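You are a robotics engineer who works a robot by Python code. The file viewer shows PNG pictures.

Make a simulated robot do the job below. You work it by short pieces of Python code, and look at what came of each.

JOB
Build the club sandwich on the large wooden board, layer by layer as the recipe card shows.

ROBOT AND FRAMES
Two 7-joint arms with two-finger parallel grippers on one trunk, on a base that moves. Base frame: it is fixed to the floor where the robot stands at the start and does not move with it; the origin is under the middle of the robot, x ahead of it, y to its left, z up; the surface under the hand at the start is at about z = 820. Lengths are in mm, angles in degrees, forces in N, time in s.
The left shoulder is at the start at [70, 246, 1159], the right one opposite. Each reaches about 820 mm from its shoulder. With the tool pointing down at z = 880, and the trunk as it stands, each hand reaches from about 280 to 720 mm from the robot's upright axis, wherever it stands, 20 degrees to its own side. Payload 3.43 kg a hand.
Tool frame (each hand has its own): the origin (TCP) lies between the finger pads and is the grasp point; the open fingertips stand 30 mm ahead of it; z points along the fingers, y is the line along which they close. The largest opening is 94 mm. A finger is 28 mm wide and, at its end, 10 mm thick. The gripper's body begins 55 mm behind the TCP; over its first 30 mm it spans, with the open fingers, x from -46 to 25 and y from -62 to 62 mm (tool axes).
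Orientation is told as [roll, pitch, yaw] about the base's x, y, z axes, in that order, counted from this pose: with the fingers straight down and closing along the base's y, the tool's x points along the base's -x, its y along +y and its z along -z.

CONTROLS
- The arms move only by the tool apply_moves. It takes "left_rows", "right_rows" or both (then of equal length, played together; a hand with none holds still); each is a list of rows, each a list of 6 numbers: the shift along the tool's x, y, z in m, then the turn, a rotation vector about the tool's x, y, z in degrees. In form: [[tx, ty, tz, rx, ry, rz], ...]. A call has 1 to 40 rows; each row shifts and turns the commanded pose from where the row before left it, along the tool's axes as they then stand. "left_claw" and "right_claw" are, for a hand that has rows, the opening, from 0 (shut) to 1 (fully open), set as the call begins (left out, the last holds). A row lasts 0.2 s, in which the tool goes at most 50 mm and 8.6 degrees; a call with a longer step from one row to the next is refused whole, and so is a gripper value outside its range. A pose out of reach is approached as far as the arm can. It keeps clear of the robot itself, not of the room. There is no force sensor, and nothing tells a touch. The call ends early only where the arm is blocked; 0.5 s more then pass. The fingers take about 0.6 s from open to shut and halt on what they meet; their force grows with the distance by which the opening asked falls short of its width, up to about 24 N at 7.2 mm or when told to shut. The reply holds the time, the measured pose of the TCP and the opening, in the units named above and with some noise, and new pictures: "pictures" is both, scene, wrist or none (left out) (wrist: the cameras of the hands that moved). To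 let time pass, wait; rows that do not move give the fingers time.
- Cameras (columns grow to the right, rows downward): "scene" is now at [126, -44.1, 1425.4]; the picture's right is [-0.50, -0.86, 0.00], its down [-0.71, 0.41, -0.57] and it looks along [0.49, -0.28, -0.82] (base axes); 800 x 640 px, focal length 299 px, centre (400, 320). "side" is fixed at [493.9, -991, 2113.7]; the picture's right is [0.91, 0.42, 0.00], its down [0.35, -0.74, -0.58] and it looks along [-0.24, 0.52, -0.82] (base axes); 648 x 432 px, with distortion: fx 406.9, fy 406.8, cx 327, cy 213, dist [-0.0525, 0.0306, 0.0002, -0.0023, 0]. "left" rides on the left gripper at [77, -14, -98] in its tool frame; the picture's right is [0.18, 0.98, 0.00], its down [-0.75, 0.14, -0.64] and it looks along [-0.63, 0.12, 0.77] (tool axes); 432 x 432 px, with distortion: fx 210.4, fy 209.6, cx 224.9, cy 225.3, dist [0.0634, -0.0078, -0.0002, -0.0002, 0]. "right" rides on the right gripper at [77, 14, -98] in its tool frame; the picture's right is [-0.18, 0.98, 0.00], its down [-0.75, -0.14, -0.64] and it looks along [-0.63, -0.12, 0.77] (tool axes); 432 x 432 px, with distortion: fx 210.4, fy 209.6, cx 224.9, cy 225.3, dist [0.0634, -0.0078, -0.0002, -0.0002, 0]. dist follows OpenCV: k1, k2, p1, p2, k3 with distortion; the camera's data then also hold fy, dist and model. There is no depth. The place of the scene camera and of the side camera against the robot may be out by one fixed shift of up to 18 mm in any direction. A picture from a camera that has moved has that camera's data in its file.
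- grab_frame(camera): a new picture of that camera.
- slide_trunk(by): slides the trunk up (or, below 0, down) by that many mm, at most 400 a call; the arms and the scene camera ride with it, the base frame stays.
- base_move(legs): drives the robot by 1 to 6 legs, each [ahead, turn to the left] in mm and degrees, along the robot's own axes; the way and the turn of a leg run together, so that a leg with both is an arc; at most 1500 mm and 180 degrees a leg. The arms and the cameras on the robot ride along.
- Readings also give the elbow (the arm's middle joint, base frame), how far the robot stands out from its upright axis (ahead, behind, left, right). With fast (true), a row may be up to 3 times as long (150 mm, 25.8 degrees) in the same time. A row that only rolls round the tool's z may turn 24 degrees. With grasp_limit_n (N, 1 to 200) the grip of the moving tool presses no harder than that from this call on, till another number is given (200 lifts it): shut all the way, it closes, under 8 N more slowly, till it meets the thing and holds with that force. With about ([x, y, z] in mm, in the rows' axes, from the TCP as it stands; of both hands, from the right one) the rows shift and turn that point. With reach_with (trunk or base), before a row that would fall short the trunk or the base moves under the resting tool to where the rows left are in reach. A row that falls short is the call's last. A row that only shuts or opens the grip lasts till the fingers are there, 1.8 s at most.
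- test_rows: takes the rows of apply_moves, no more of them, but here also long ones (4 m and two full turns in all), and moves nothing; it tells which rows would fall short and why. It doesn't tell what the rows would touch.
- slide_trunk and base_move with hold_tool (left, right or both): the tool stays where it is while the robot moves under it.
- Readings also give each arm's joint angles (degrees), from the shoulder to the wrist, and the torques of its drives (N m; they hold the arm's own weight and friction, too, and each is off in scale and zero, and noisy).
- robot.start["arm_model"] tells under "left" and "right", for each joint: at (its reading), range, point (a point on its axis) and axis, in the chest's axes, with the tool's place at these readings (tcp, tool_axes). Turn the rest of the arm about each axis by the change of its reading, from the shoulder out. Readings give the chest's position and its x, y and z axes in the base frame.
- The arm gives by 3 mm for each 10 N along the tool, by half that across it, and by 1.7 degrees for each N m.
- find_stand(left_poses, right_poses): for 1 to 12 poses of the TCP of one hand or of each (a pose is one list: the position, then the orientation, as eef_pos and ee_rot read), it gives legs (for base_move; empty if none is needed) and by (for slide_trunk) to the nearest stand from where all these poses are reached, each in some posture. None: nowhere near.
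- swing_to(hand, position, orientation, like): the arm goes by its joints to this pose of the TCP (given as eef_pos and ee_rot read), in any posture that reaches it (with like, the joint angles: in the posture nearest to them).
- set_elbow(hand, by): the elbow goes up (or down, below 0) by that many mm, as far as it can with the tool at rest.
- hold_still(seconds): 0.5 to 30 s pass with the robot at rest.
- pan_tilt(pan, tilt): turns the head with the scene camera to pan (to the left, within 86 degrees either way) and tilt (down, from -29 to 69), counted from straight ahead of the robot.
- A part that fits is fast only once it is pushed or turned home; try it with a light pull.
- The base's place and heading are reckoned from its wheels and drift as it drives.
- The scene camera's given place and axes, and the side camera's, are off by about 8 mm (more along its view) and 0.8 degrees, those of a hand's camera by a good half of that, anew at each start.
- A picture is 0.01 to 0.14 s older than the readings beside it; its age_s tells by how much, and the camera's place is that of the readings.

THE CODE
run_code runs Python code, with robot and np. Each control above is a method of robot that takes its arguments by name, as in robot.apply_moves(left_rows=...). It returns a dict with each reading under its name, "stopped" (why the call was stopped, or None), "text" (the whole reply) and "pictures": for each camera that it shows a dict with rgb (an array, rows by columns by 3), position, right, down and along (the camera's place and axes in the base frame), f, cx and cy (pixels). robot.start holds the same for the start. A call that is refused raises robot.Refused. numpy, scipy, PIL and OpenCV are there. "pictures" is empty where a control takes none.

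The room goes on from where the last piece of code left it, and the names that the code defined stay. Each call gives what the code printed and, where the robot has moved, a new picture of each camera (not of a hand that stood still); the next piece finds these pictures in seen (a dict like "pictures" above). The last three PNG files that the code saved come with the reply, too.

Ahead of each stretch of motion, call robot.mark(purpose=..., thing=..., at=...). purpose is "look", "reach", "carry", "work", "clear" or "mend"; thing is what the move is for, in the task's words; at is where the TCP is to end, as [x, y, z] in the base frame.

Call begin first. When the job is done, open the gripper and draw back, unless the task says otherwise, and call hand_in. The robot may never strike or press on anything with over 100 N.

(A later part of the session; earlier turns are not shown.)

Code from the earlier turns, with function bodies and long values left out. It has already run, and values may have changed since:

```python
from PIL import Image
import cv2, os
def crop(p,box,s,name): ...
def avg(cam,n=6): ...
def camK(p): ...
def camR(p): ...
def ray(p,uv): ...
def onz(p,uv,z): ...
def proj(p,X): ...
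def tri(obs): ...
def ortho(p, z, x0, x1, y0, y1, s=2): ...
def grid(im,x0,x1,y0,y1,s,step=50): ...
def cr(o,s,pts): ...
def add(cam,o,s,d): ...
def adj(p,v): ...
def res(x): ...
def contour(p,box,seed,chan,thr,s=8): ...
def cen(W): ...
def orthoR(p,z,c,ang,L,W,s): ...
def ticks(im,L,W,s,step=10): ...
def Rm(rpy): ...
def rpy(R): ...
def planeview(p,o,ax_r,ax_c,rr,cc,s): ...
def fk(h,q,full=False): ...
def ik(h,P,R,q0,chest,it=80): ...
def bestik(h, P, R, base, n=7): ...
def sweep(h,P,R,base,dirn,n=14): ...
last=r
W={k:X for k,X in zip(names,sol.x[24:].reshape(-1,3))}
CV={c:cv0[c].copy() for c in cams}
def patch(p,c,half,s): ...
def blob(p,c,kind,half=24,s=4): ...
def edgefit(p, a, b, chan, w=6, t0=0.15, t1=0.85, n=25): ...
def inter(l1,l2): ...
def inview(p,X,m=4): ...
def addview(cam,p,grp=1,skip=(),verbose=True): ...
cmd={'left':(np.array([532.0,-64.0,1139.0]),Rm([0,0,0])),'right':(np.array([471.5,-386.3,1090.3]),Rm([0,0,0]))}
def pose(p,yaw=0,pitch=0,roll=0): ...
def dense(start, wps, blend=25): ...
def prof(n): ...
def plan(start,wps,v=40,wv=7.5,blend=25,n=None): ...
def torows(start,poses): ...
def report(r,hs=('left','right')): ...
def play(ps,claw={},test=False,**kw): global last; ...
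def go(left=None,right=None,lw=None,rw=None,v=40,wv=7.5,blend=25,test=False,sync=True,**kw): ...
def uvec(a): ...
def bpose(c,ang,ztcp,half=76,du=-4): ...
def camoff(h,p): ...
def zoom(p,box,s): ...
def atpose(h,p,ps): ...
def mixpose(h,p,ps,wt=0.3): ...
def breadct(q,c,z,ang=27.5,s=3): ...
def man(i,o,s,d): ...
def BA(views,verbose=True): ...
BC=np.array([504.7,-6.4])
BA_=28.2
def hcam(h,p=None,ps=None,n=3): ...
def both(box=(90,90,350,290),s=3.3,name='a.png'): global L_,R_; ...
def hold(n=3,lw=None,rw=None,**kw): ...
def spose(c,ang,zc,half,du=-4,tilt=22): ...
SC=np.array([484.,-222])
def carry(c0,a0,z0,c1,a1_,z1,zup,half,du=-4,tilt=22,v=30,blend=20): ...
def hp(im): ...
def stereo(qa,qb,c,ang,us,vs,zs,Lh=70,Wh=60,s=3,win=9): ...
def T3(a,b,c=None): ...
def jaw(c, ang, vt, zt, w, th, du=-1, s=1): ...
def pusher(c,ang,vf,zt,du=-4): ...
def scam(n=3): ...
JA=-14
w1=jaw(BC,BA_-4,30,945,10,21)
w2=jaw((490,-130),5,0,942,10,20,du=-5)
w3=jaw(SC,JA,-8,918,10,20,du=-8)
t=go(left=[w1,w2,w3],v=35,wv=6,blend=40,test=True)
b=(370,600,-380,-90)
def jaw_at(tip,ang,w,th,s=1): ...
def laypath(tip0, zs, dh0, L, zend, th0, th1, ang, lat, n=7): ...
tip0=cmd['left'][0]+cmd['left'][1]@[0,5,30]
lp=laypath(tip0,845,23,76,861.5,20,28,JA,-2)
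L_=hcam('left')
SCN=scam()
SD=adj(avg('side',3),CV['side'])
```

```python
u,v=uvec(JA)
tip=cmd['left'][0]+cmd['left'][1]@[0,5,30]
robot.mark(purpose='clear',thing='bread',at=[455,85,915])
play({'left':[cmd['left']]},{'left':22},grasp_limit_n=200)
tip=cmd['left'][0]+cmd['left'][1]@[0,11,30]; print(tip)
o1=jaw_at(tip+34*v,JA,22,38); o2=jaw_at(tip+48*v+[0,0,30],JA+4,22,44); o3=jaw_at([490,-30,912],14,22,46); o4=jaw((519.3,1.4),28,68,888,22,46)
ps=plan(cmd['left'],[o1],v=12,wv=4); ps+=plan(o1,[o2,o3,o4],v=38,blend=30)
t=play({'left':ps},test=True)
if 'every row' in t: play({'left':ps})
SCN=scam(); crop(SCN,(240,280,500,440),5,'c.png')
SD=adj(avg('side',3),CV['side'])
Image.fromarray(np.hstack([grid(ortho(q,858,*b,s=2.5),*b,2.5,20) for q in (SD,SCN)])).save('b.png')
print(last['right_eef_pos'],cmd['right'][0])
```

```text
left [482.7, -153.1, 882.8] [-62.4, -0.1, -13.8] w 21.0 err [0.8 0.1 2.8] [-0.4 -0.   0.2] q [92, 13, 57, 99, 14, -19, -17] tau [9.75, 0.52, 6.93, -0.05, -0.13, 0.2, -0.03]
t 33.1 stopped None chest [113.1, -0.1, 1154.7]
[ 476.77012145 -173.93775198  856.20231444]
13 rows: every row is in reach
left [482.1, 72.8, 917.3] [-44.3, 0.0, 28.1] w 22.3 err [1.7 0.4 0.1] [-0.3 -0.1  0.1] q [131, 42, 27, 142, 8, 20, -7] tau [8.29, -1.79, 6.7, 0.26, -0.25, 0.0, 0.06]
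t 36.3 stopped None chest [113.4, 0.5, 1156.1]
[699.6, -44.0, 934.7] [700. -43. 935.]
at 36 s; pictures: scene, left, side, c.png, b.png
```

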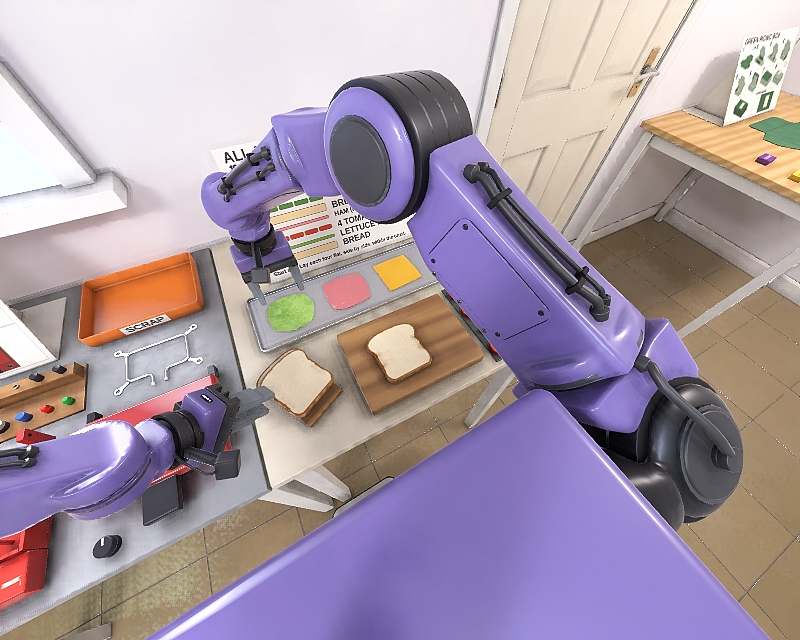

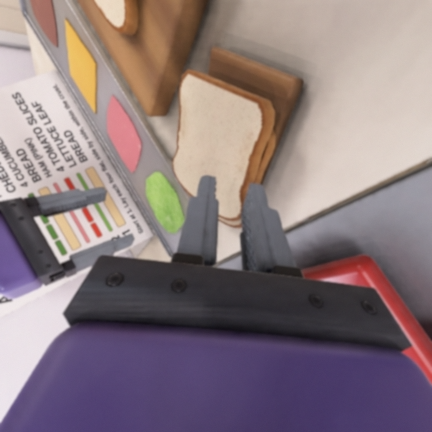

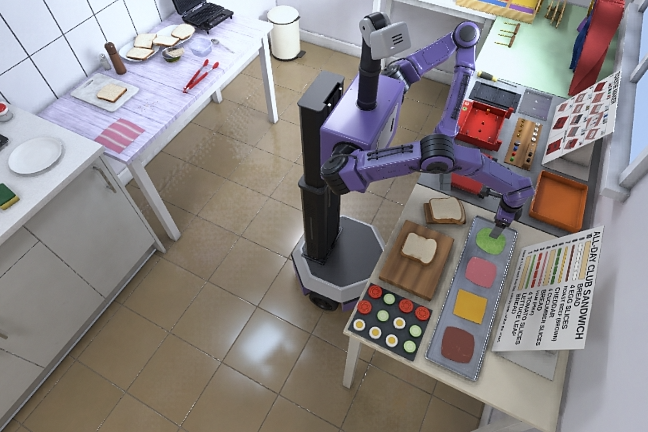

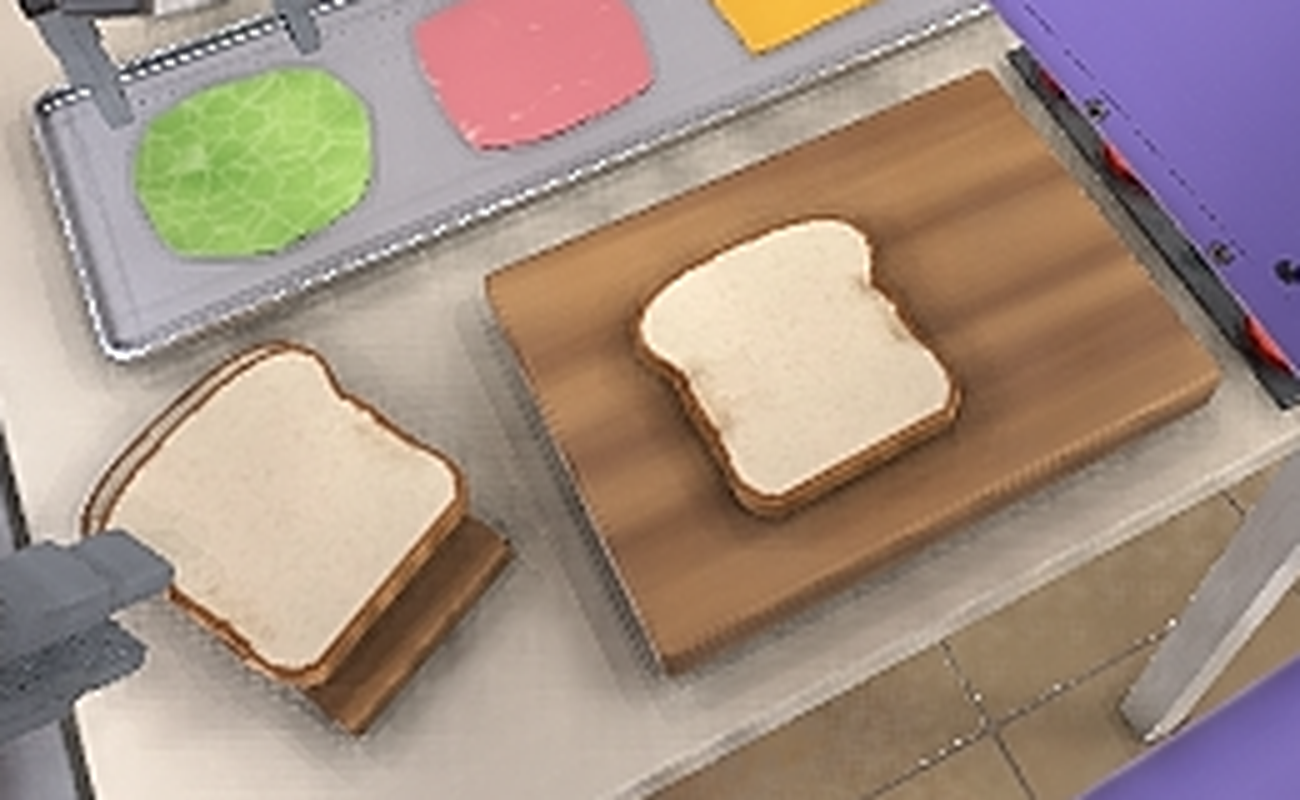

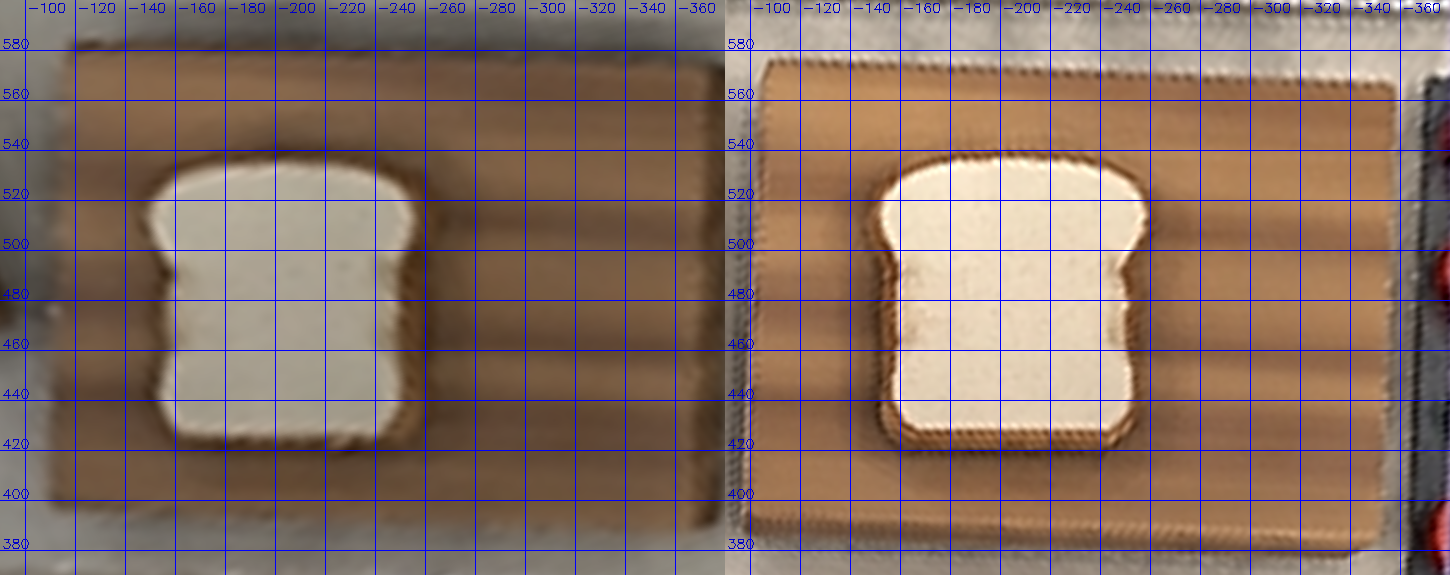

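```python
Lp=avg('left',5); Rp=avg('right',5)
L_=hcam('left',Lp); R_=hcam('right',Rp)
def over(q,d,box,s):
    im=zoom(q,box,s)
    for k,X in d.items():
        uv=(proj(q,X)+.5-box[:2])*s
        cv2.drawMarker(im,(int(uv[0]),int(uv[1])),(0,0,255),cv2.MARKER_CROSS,12,1)
    return im
d={k:W[k] for k in ['bFL','chFL','chFR','chNL','chNR']}
for s_ in (1,-1):
    for x_ in (13.7,-13.7): d['f%d%d'%(s_,x_)]=cmd['right'][0]+cmd['right'][1]@[x_,s_*35.7,30]
Image.fromarray(over(L_,d,(40,10,200,270),5)).save('a.png')
b2=(620,800,-260,60)
Image.fromarray(np.vstack([grid(ortho(q,823.6,*b2,s=3),*b2,3,20) for q in (R_,SCN)])).save('b.png')
Image.fromarray(np.vstack([grid(ortho(q,823.6,*b2,s=3),*b2,3,20) for q in (L_,SD)])).save('c.png')
```

```text
at 36 s; pictures: a.png, b.png, c.png
```

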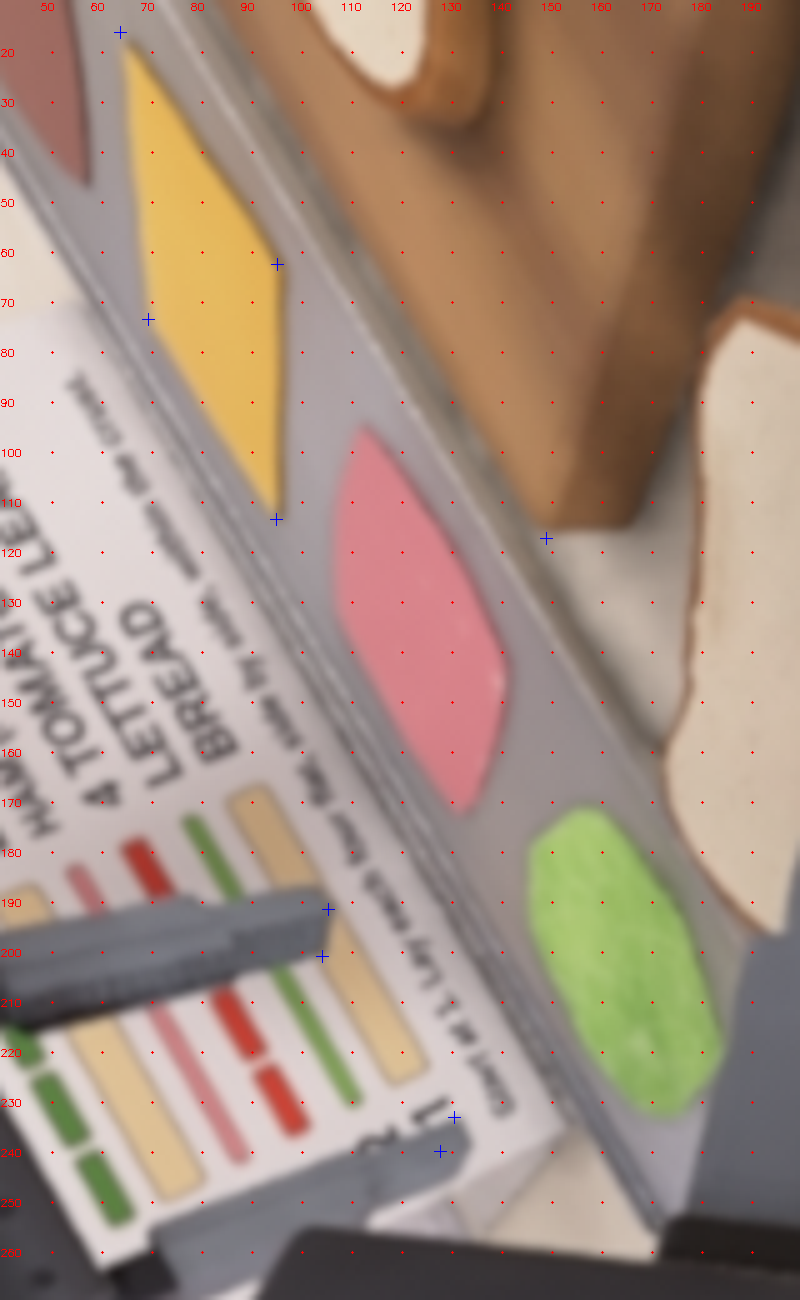

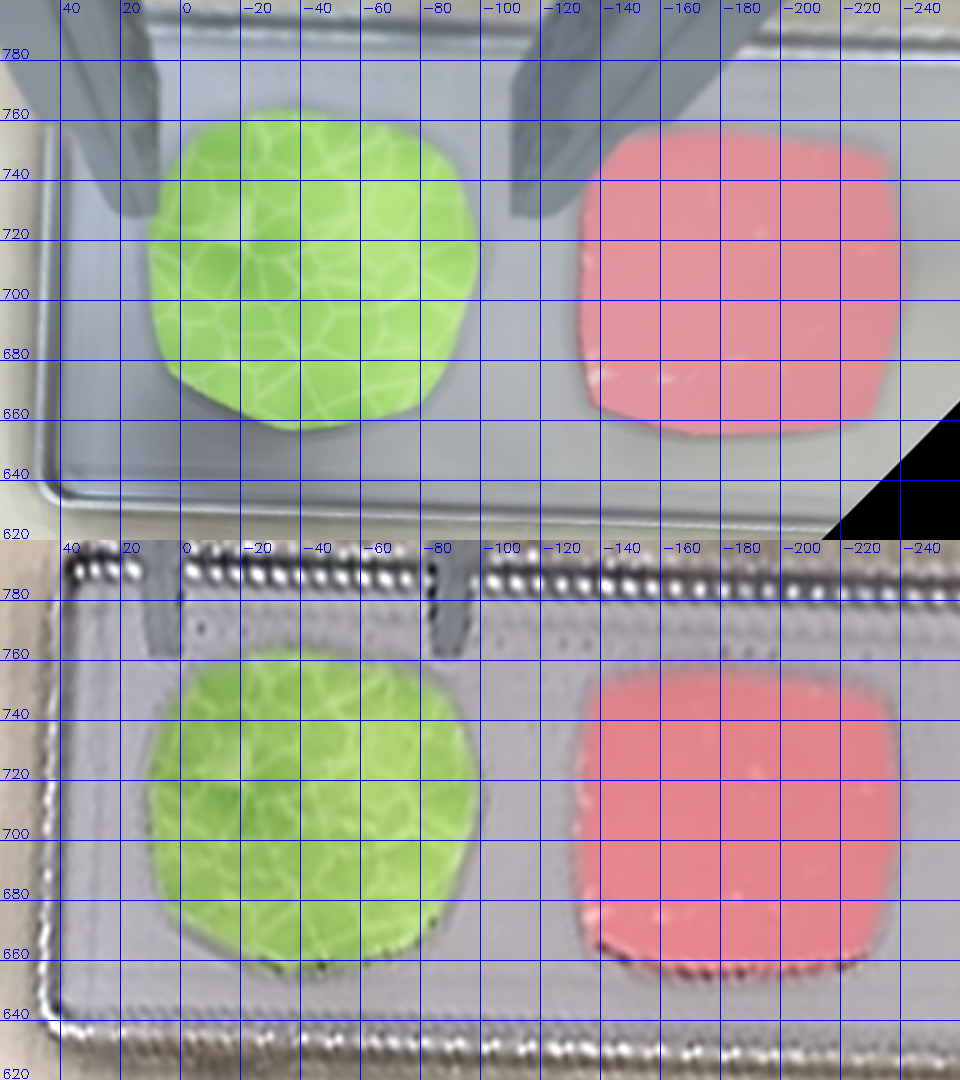

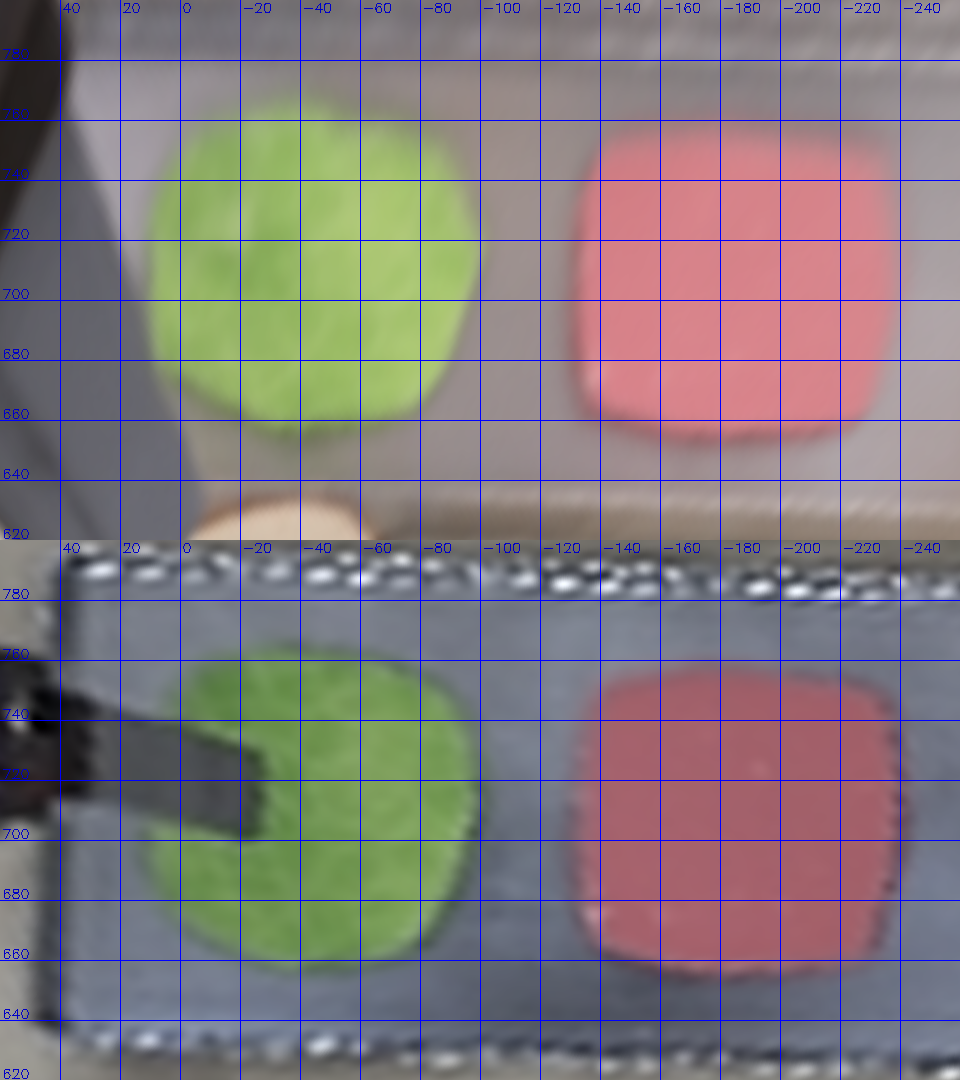

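```python
def keep(tag,h,q): KEEP.append((tag,h,q,cmd.get(h)))
KEEP=[]; keep('lett_above','right',R_); keep('park','left',L_)
g0=pose([711,-71,868]); g1=pose([711,-71,853.4])
robot.mark(purpose='reach',thing='lettuce leaf',at=g1[0].round().tolist())
ps=plan(cmd['right'],[g0],v=30)+plan(g0,[g1],n=3)
r=play({'right':ps},{'right':36},grasp_limit_n=200)
R1=hcam('right',n=5); keep('lett_touch','right',R1)
crop(R1,(100,60,380,290),4,'a.png')
b3=(650,790,-120,30)
Image.fromarray(np.hstack([grid(ortho(q,823.6,*b3,s=5),*b3,5,20) for q in (R_,R1)])).save('b.png')
q=np.array(r['right_joint angles']); print(fk('right',q)[0]+r['chest position'])
```

```text
right [710.2, -70.1, 856.4] [-0.1, -0.2, 0.0] w 36.1 err [-0.8  0.9  3. ] [-0.1 -0.2 -0. ] q [112, -12, 14, 62, 4, -59, 40] tau [15.22, 1.27, 2.1, -4.53, 0.06, -0.11, 0.05]
t 38.2 stopped None chest [112.9, 0.5, 1156.2]
[710.38363364 -69.97572364 856.73359357]
at 38 s; pictures: scene, right, side, a.png, b.png
```

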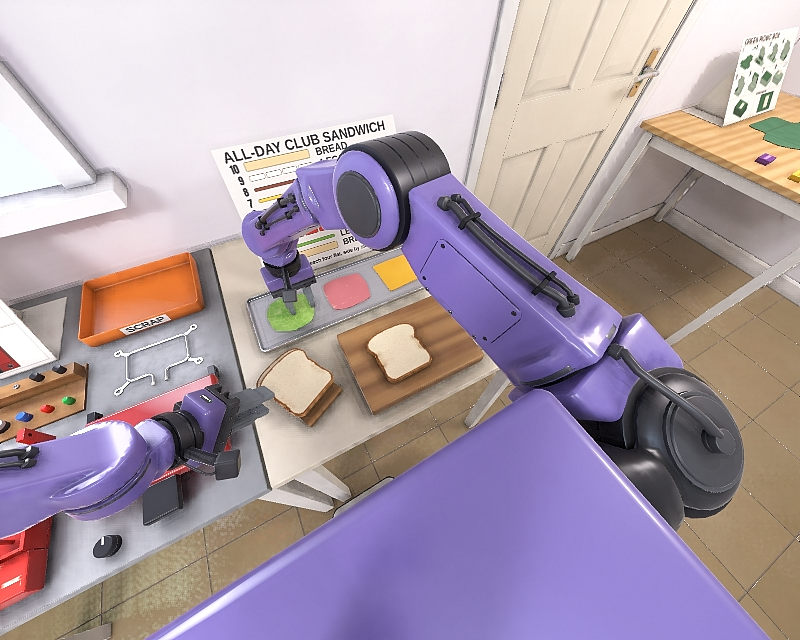

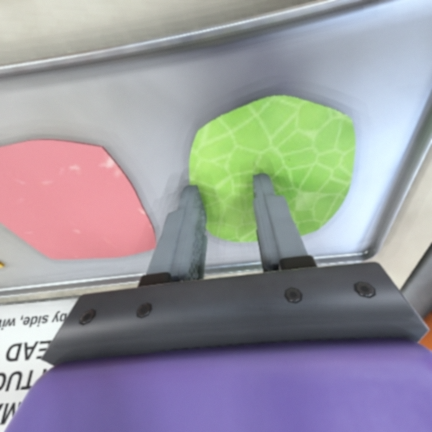

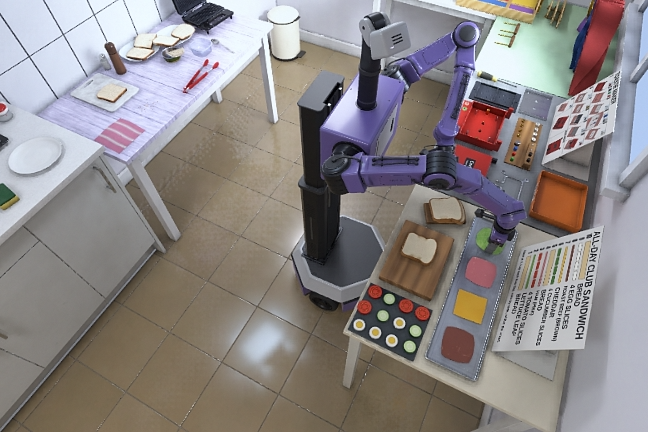

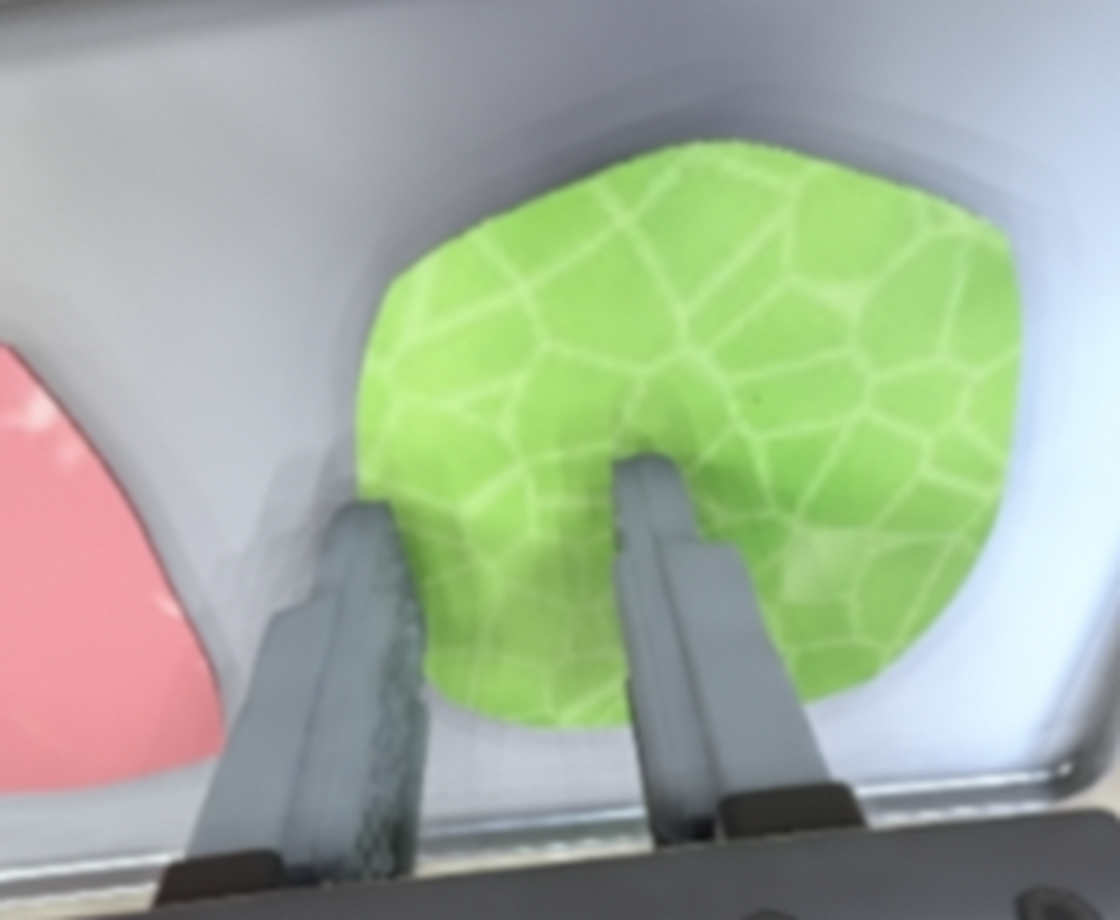

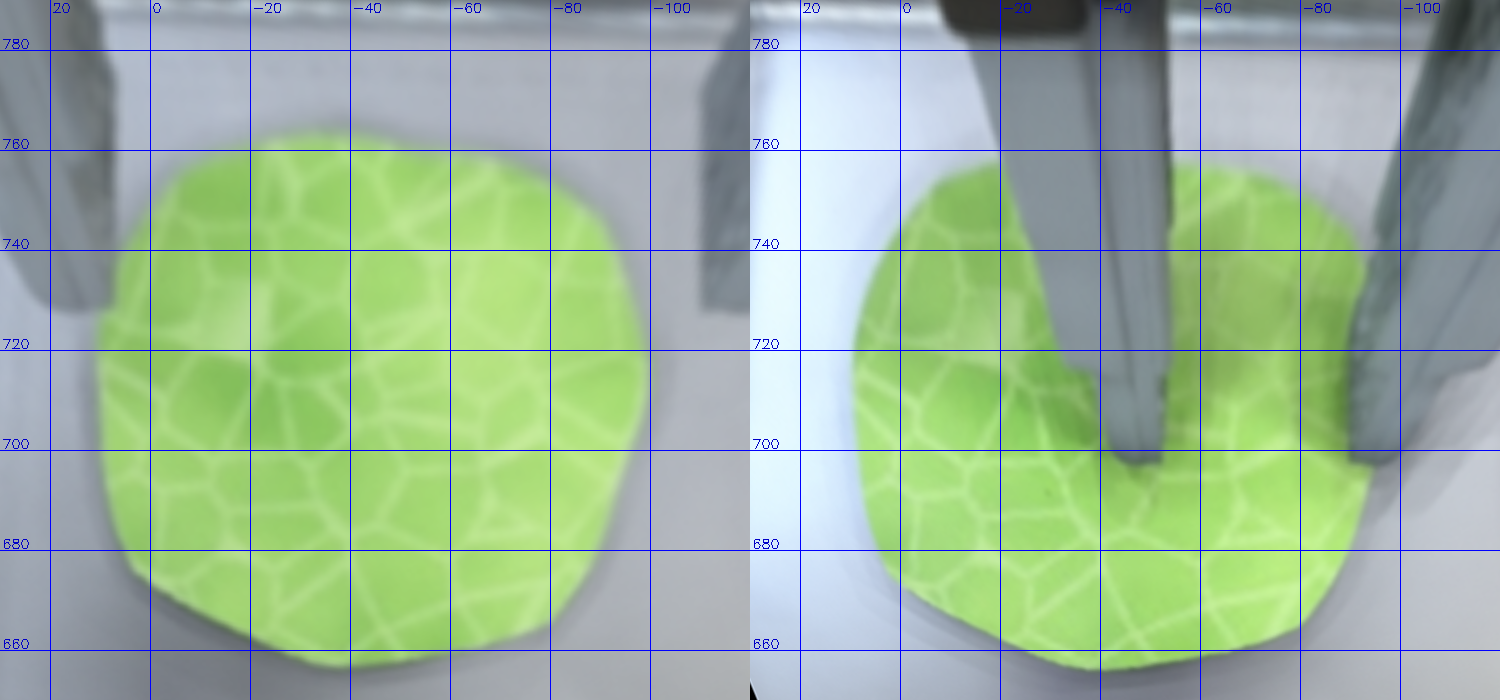

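```python
robot.mark(purpose='reach',thing='lettuce leaf',at=[711,-71,855])
r=play({'right':[pose([711,-71,854.4])]},{'right':12},grasp_limit_n=10)
R1=hcam('right',n=4)
crop(R1,(100,60,380,290),4,'a.png')
L_=hcam('left'); crop(L_,(110,150,210,260),8,'b.png')
```

```text
right [709.9, -70.5, 856.5] [-0.2, 0.0, -0.1] w 11.6 err [-1.1  0.5  2.1] [-0.2  0.  -0.1] q [112, -12, 14, 62, 4, -59, 40] tau [16.42, 1.51, 2.36, -5.7, 0.13, 0.19, 0.09]
t 39.7 stopped None chest [113.0, 0.4, 1156.1]
at 40 s; pictures: scene, right, side, a.png, b.png
```

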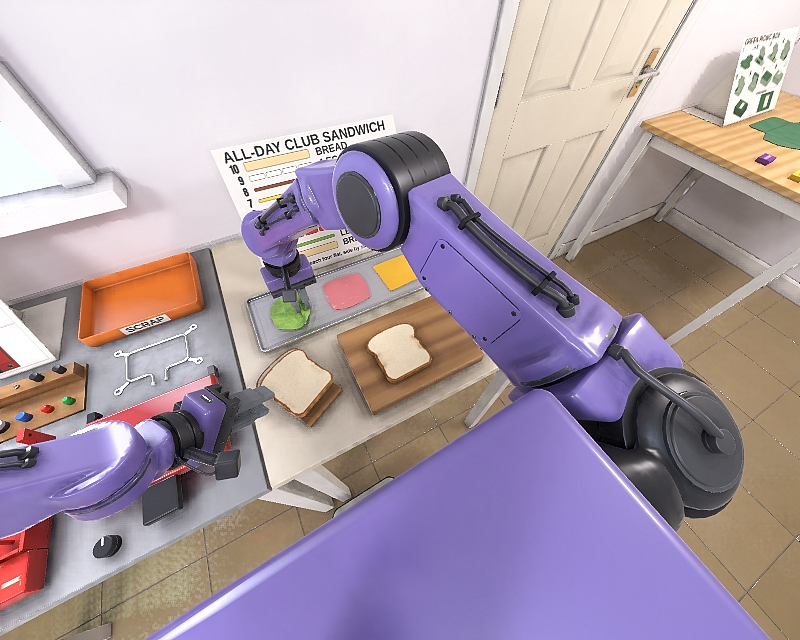

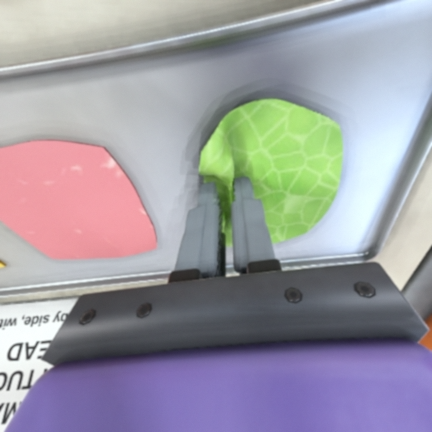

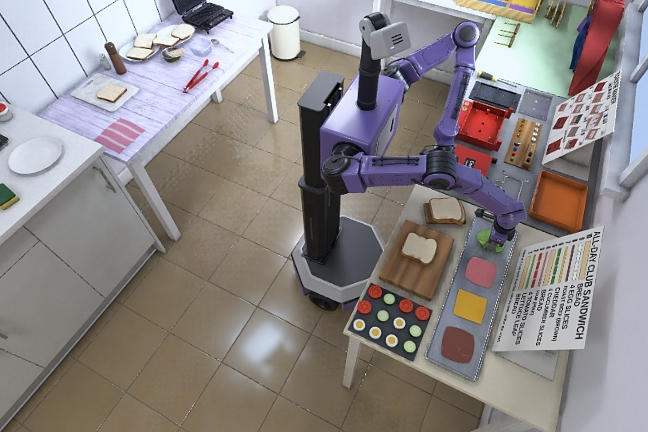

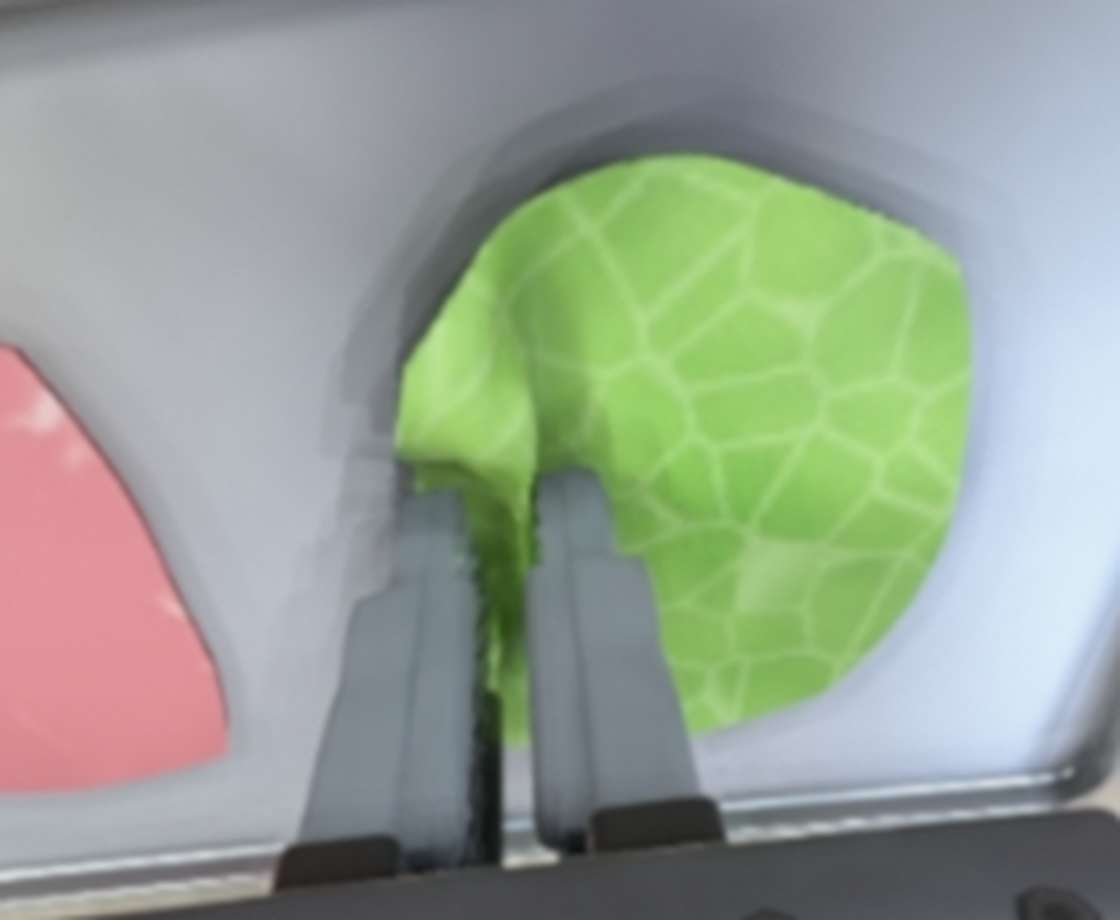

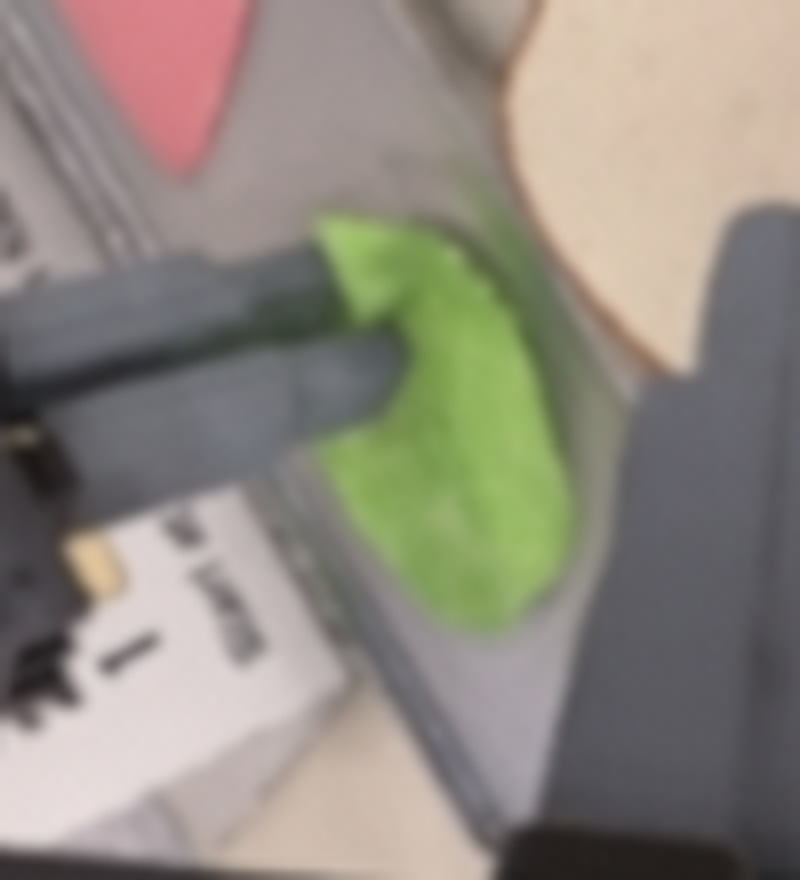

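```python
robot.mark(purpose='reach',thing='lettuce leaf',at=[711,-71,855])
r=play({'right':[cmd['right']]},{'right':1.0},grasp_limit_n=6)
R1=hcam('right',n=3); crop(R1,(100,60,380,290),3,'b.png')
robot.mark(purpose='carry',thing='lettuce leaf',at=[700,-75,930])
go(right=[pose([711,-68,880]),pose([700,-72,935])],v=22)
R1=hcam('right',n=4)
crop(R1,(100,40,380,290),4,'a.png')
L_=hcam('left'); crop(L_,(60,140,210,260),7,'c.png')
```

```text
right [709.8, -70.3, 856.5] [-0.2, -0.1, -0.1] w 3.2 err [-1.2  0.7  2.1] [-0.2 -0.1 -0.1] q [112, -12, 14, 62, 4, -59, 40] tau [16.58, 1.68, 1.84, -5.64, 0.08, 0.12, 0.07]
t 40.2 stopped None chest [113.0, 0.5, 1156.1]
right [699.9, -72.3, 934.7] [-0.2, -0.2, -0.1] w 2.8 err [-0.1 -0.3 -0.3] [-0.2 -0.2 -0.1] q [125, -11, 17, 71, 7, -64, 42] tau [17.26, 3.22, 2.31, -6.8, 0.18, -0.03, 0.06]
t 41.9 stopped None chest [113.2, 0.4, 1156.1]
at 43 s; pictures: scene, right, side, b.png, a.png, c.png
```

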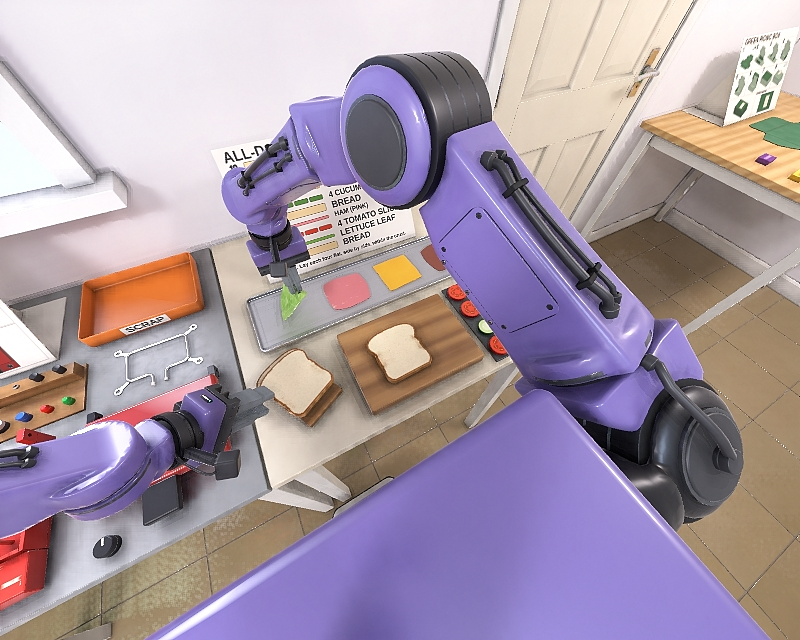

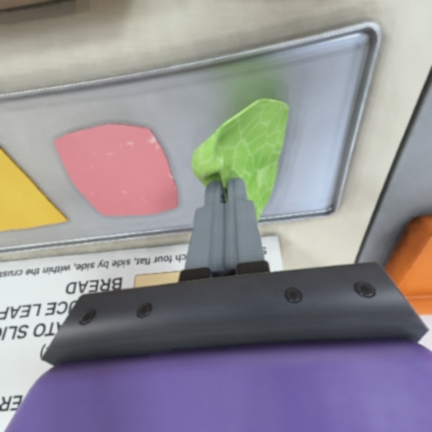

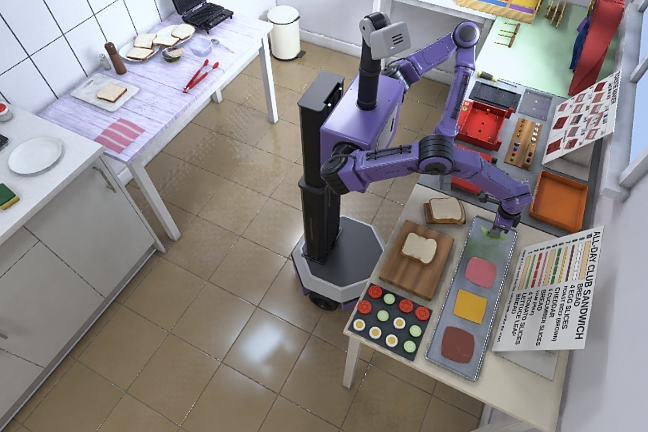

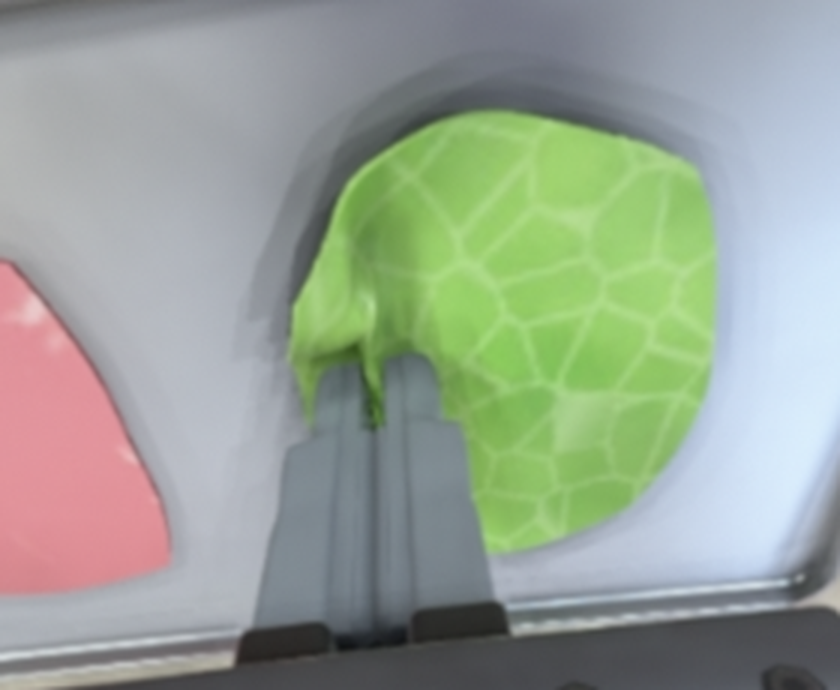

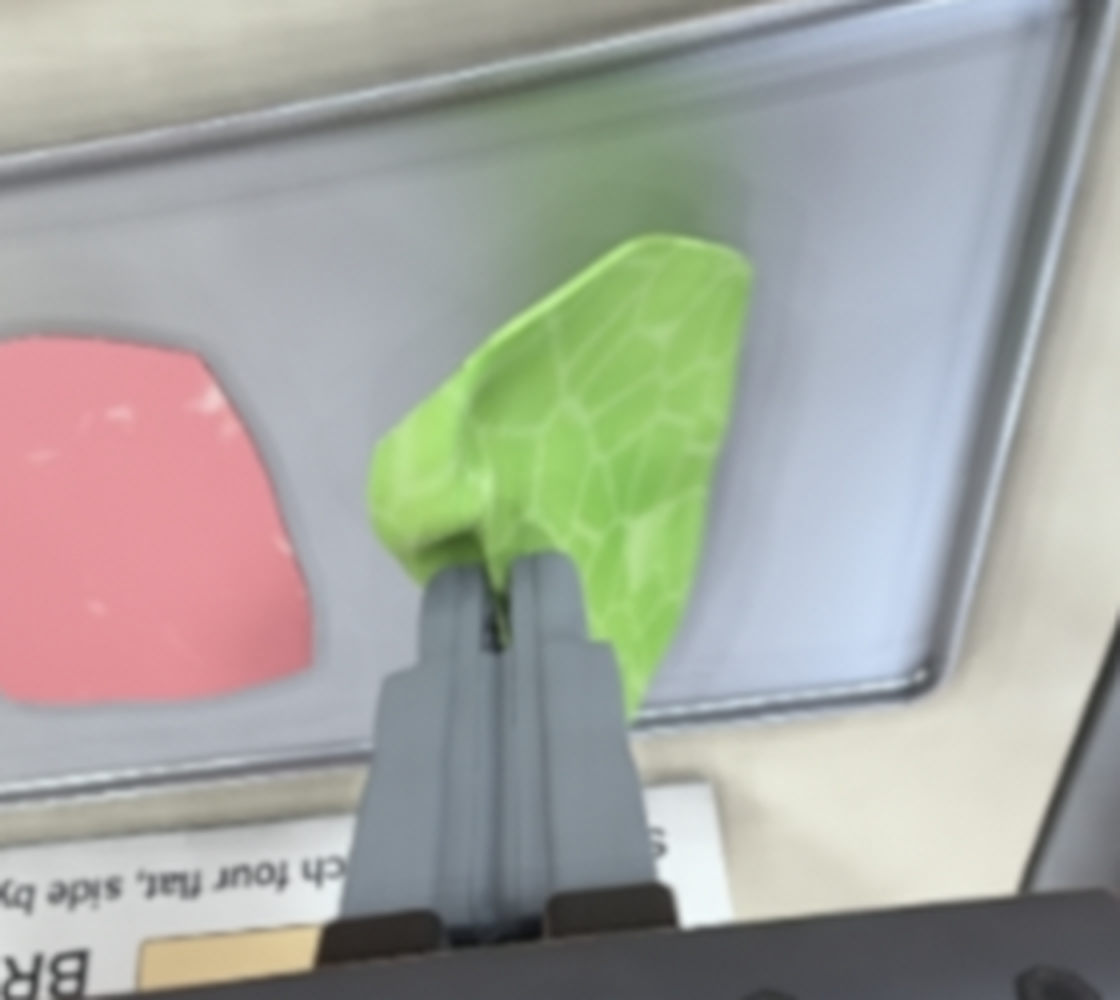

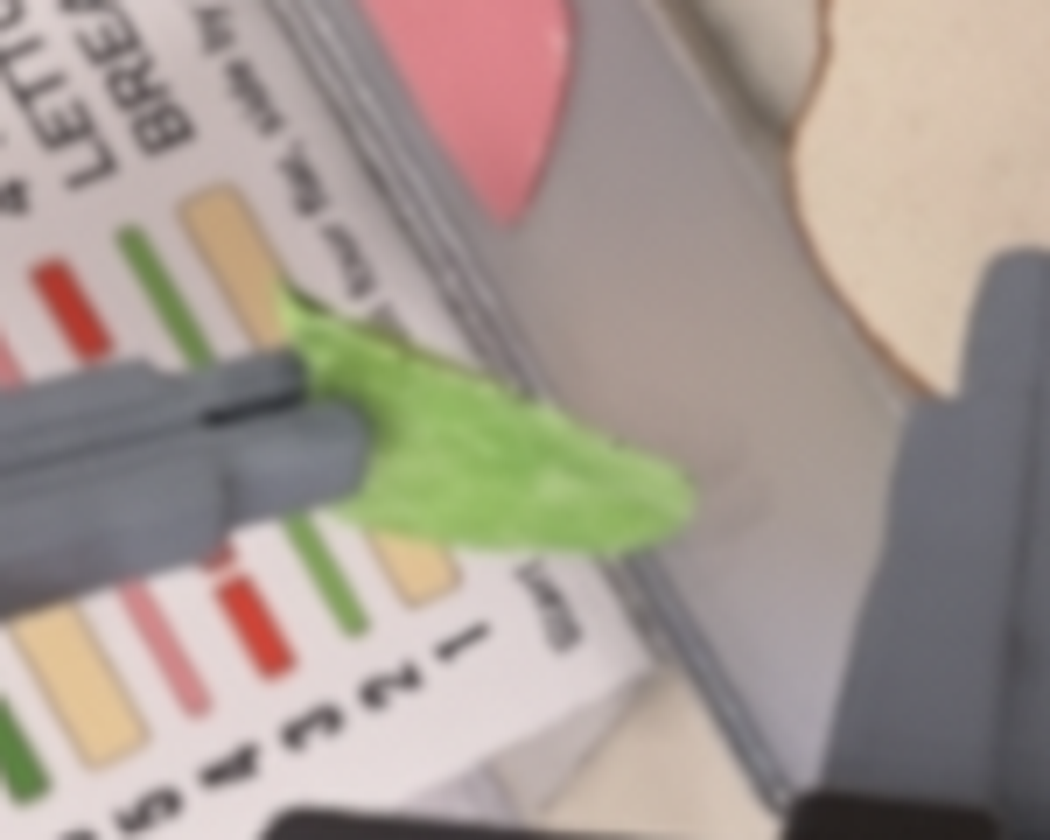

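```python
print(tri([(R1,(277,100)),(L_,(158.5,211))]).round(1)-cmd['right'][0])
SC=np.array([481.5,-204.]); SA=0
robot.mark(purpose='carry',thing='lettuce leaf',at=[482,-191,953])
go(right=[pose([660,-95,962]),pose([510,-175,962]),pose([482,-191,953])],v=38,blend=40)
R1=hcam('right',n=4)
crop(R1,(100,40,380,290),4,'a.png')
SCN=scam(); crop(SCN,(300,280,500,440),5,'c.png')
L_=hcam('left'); crop(L_,(0,0,200,150),5,'b.png')
```

```text
[-39.7  49.7 -74.7]
right [480.8, -190.8, 952.8] [-0.1, -0.2, -0.1] w 2.8 err [-1.2  0.2 -0.2] [-0.1 -0.2 -0.1] q [161, 3, 12, 134, -5, -34, 31] tau [9.58, 0.92, 1.6, -4.79, 0.17, -0.01, 0.13]
t 45.2 stopped None chest [113.3, 0.2, 1156.2]
at 45 s; pictures: scene, right, side, a.png, c.png, b.png
```

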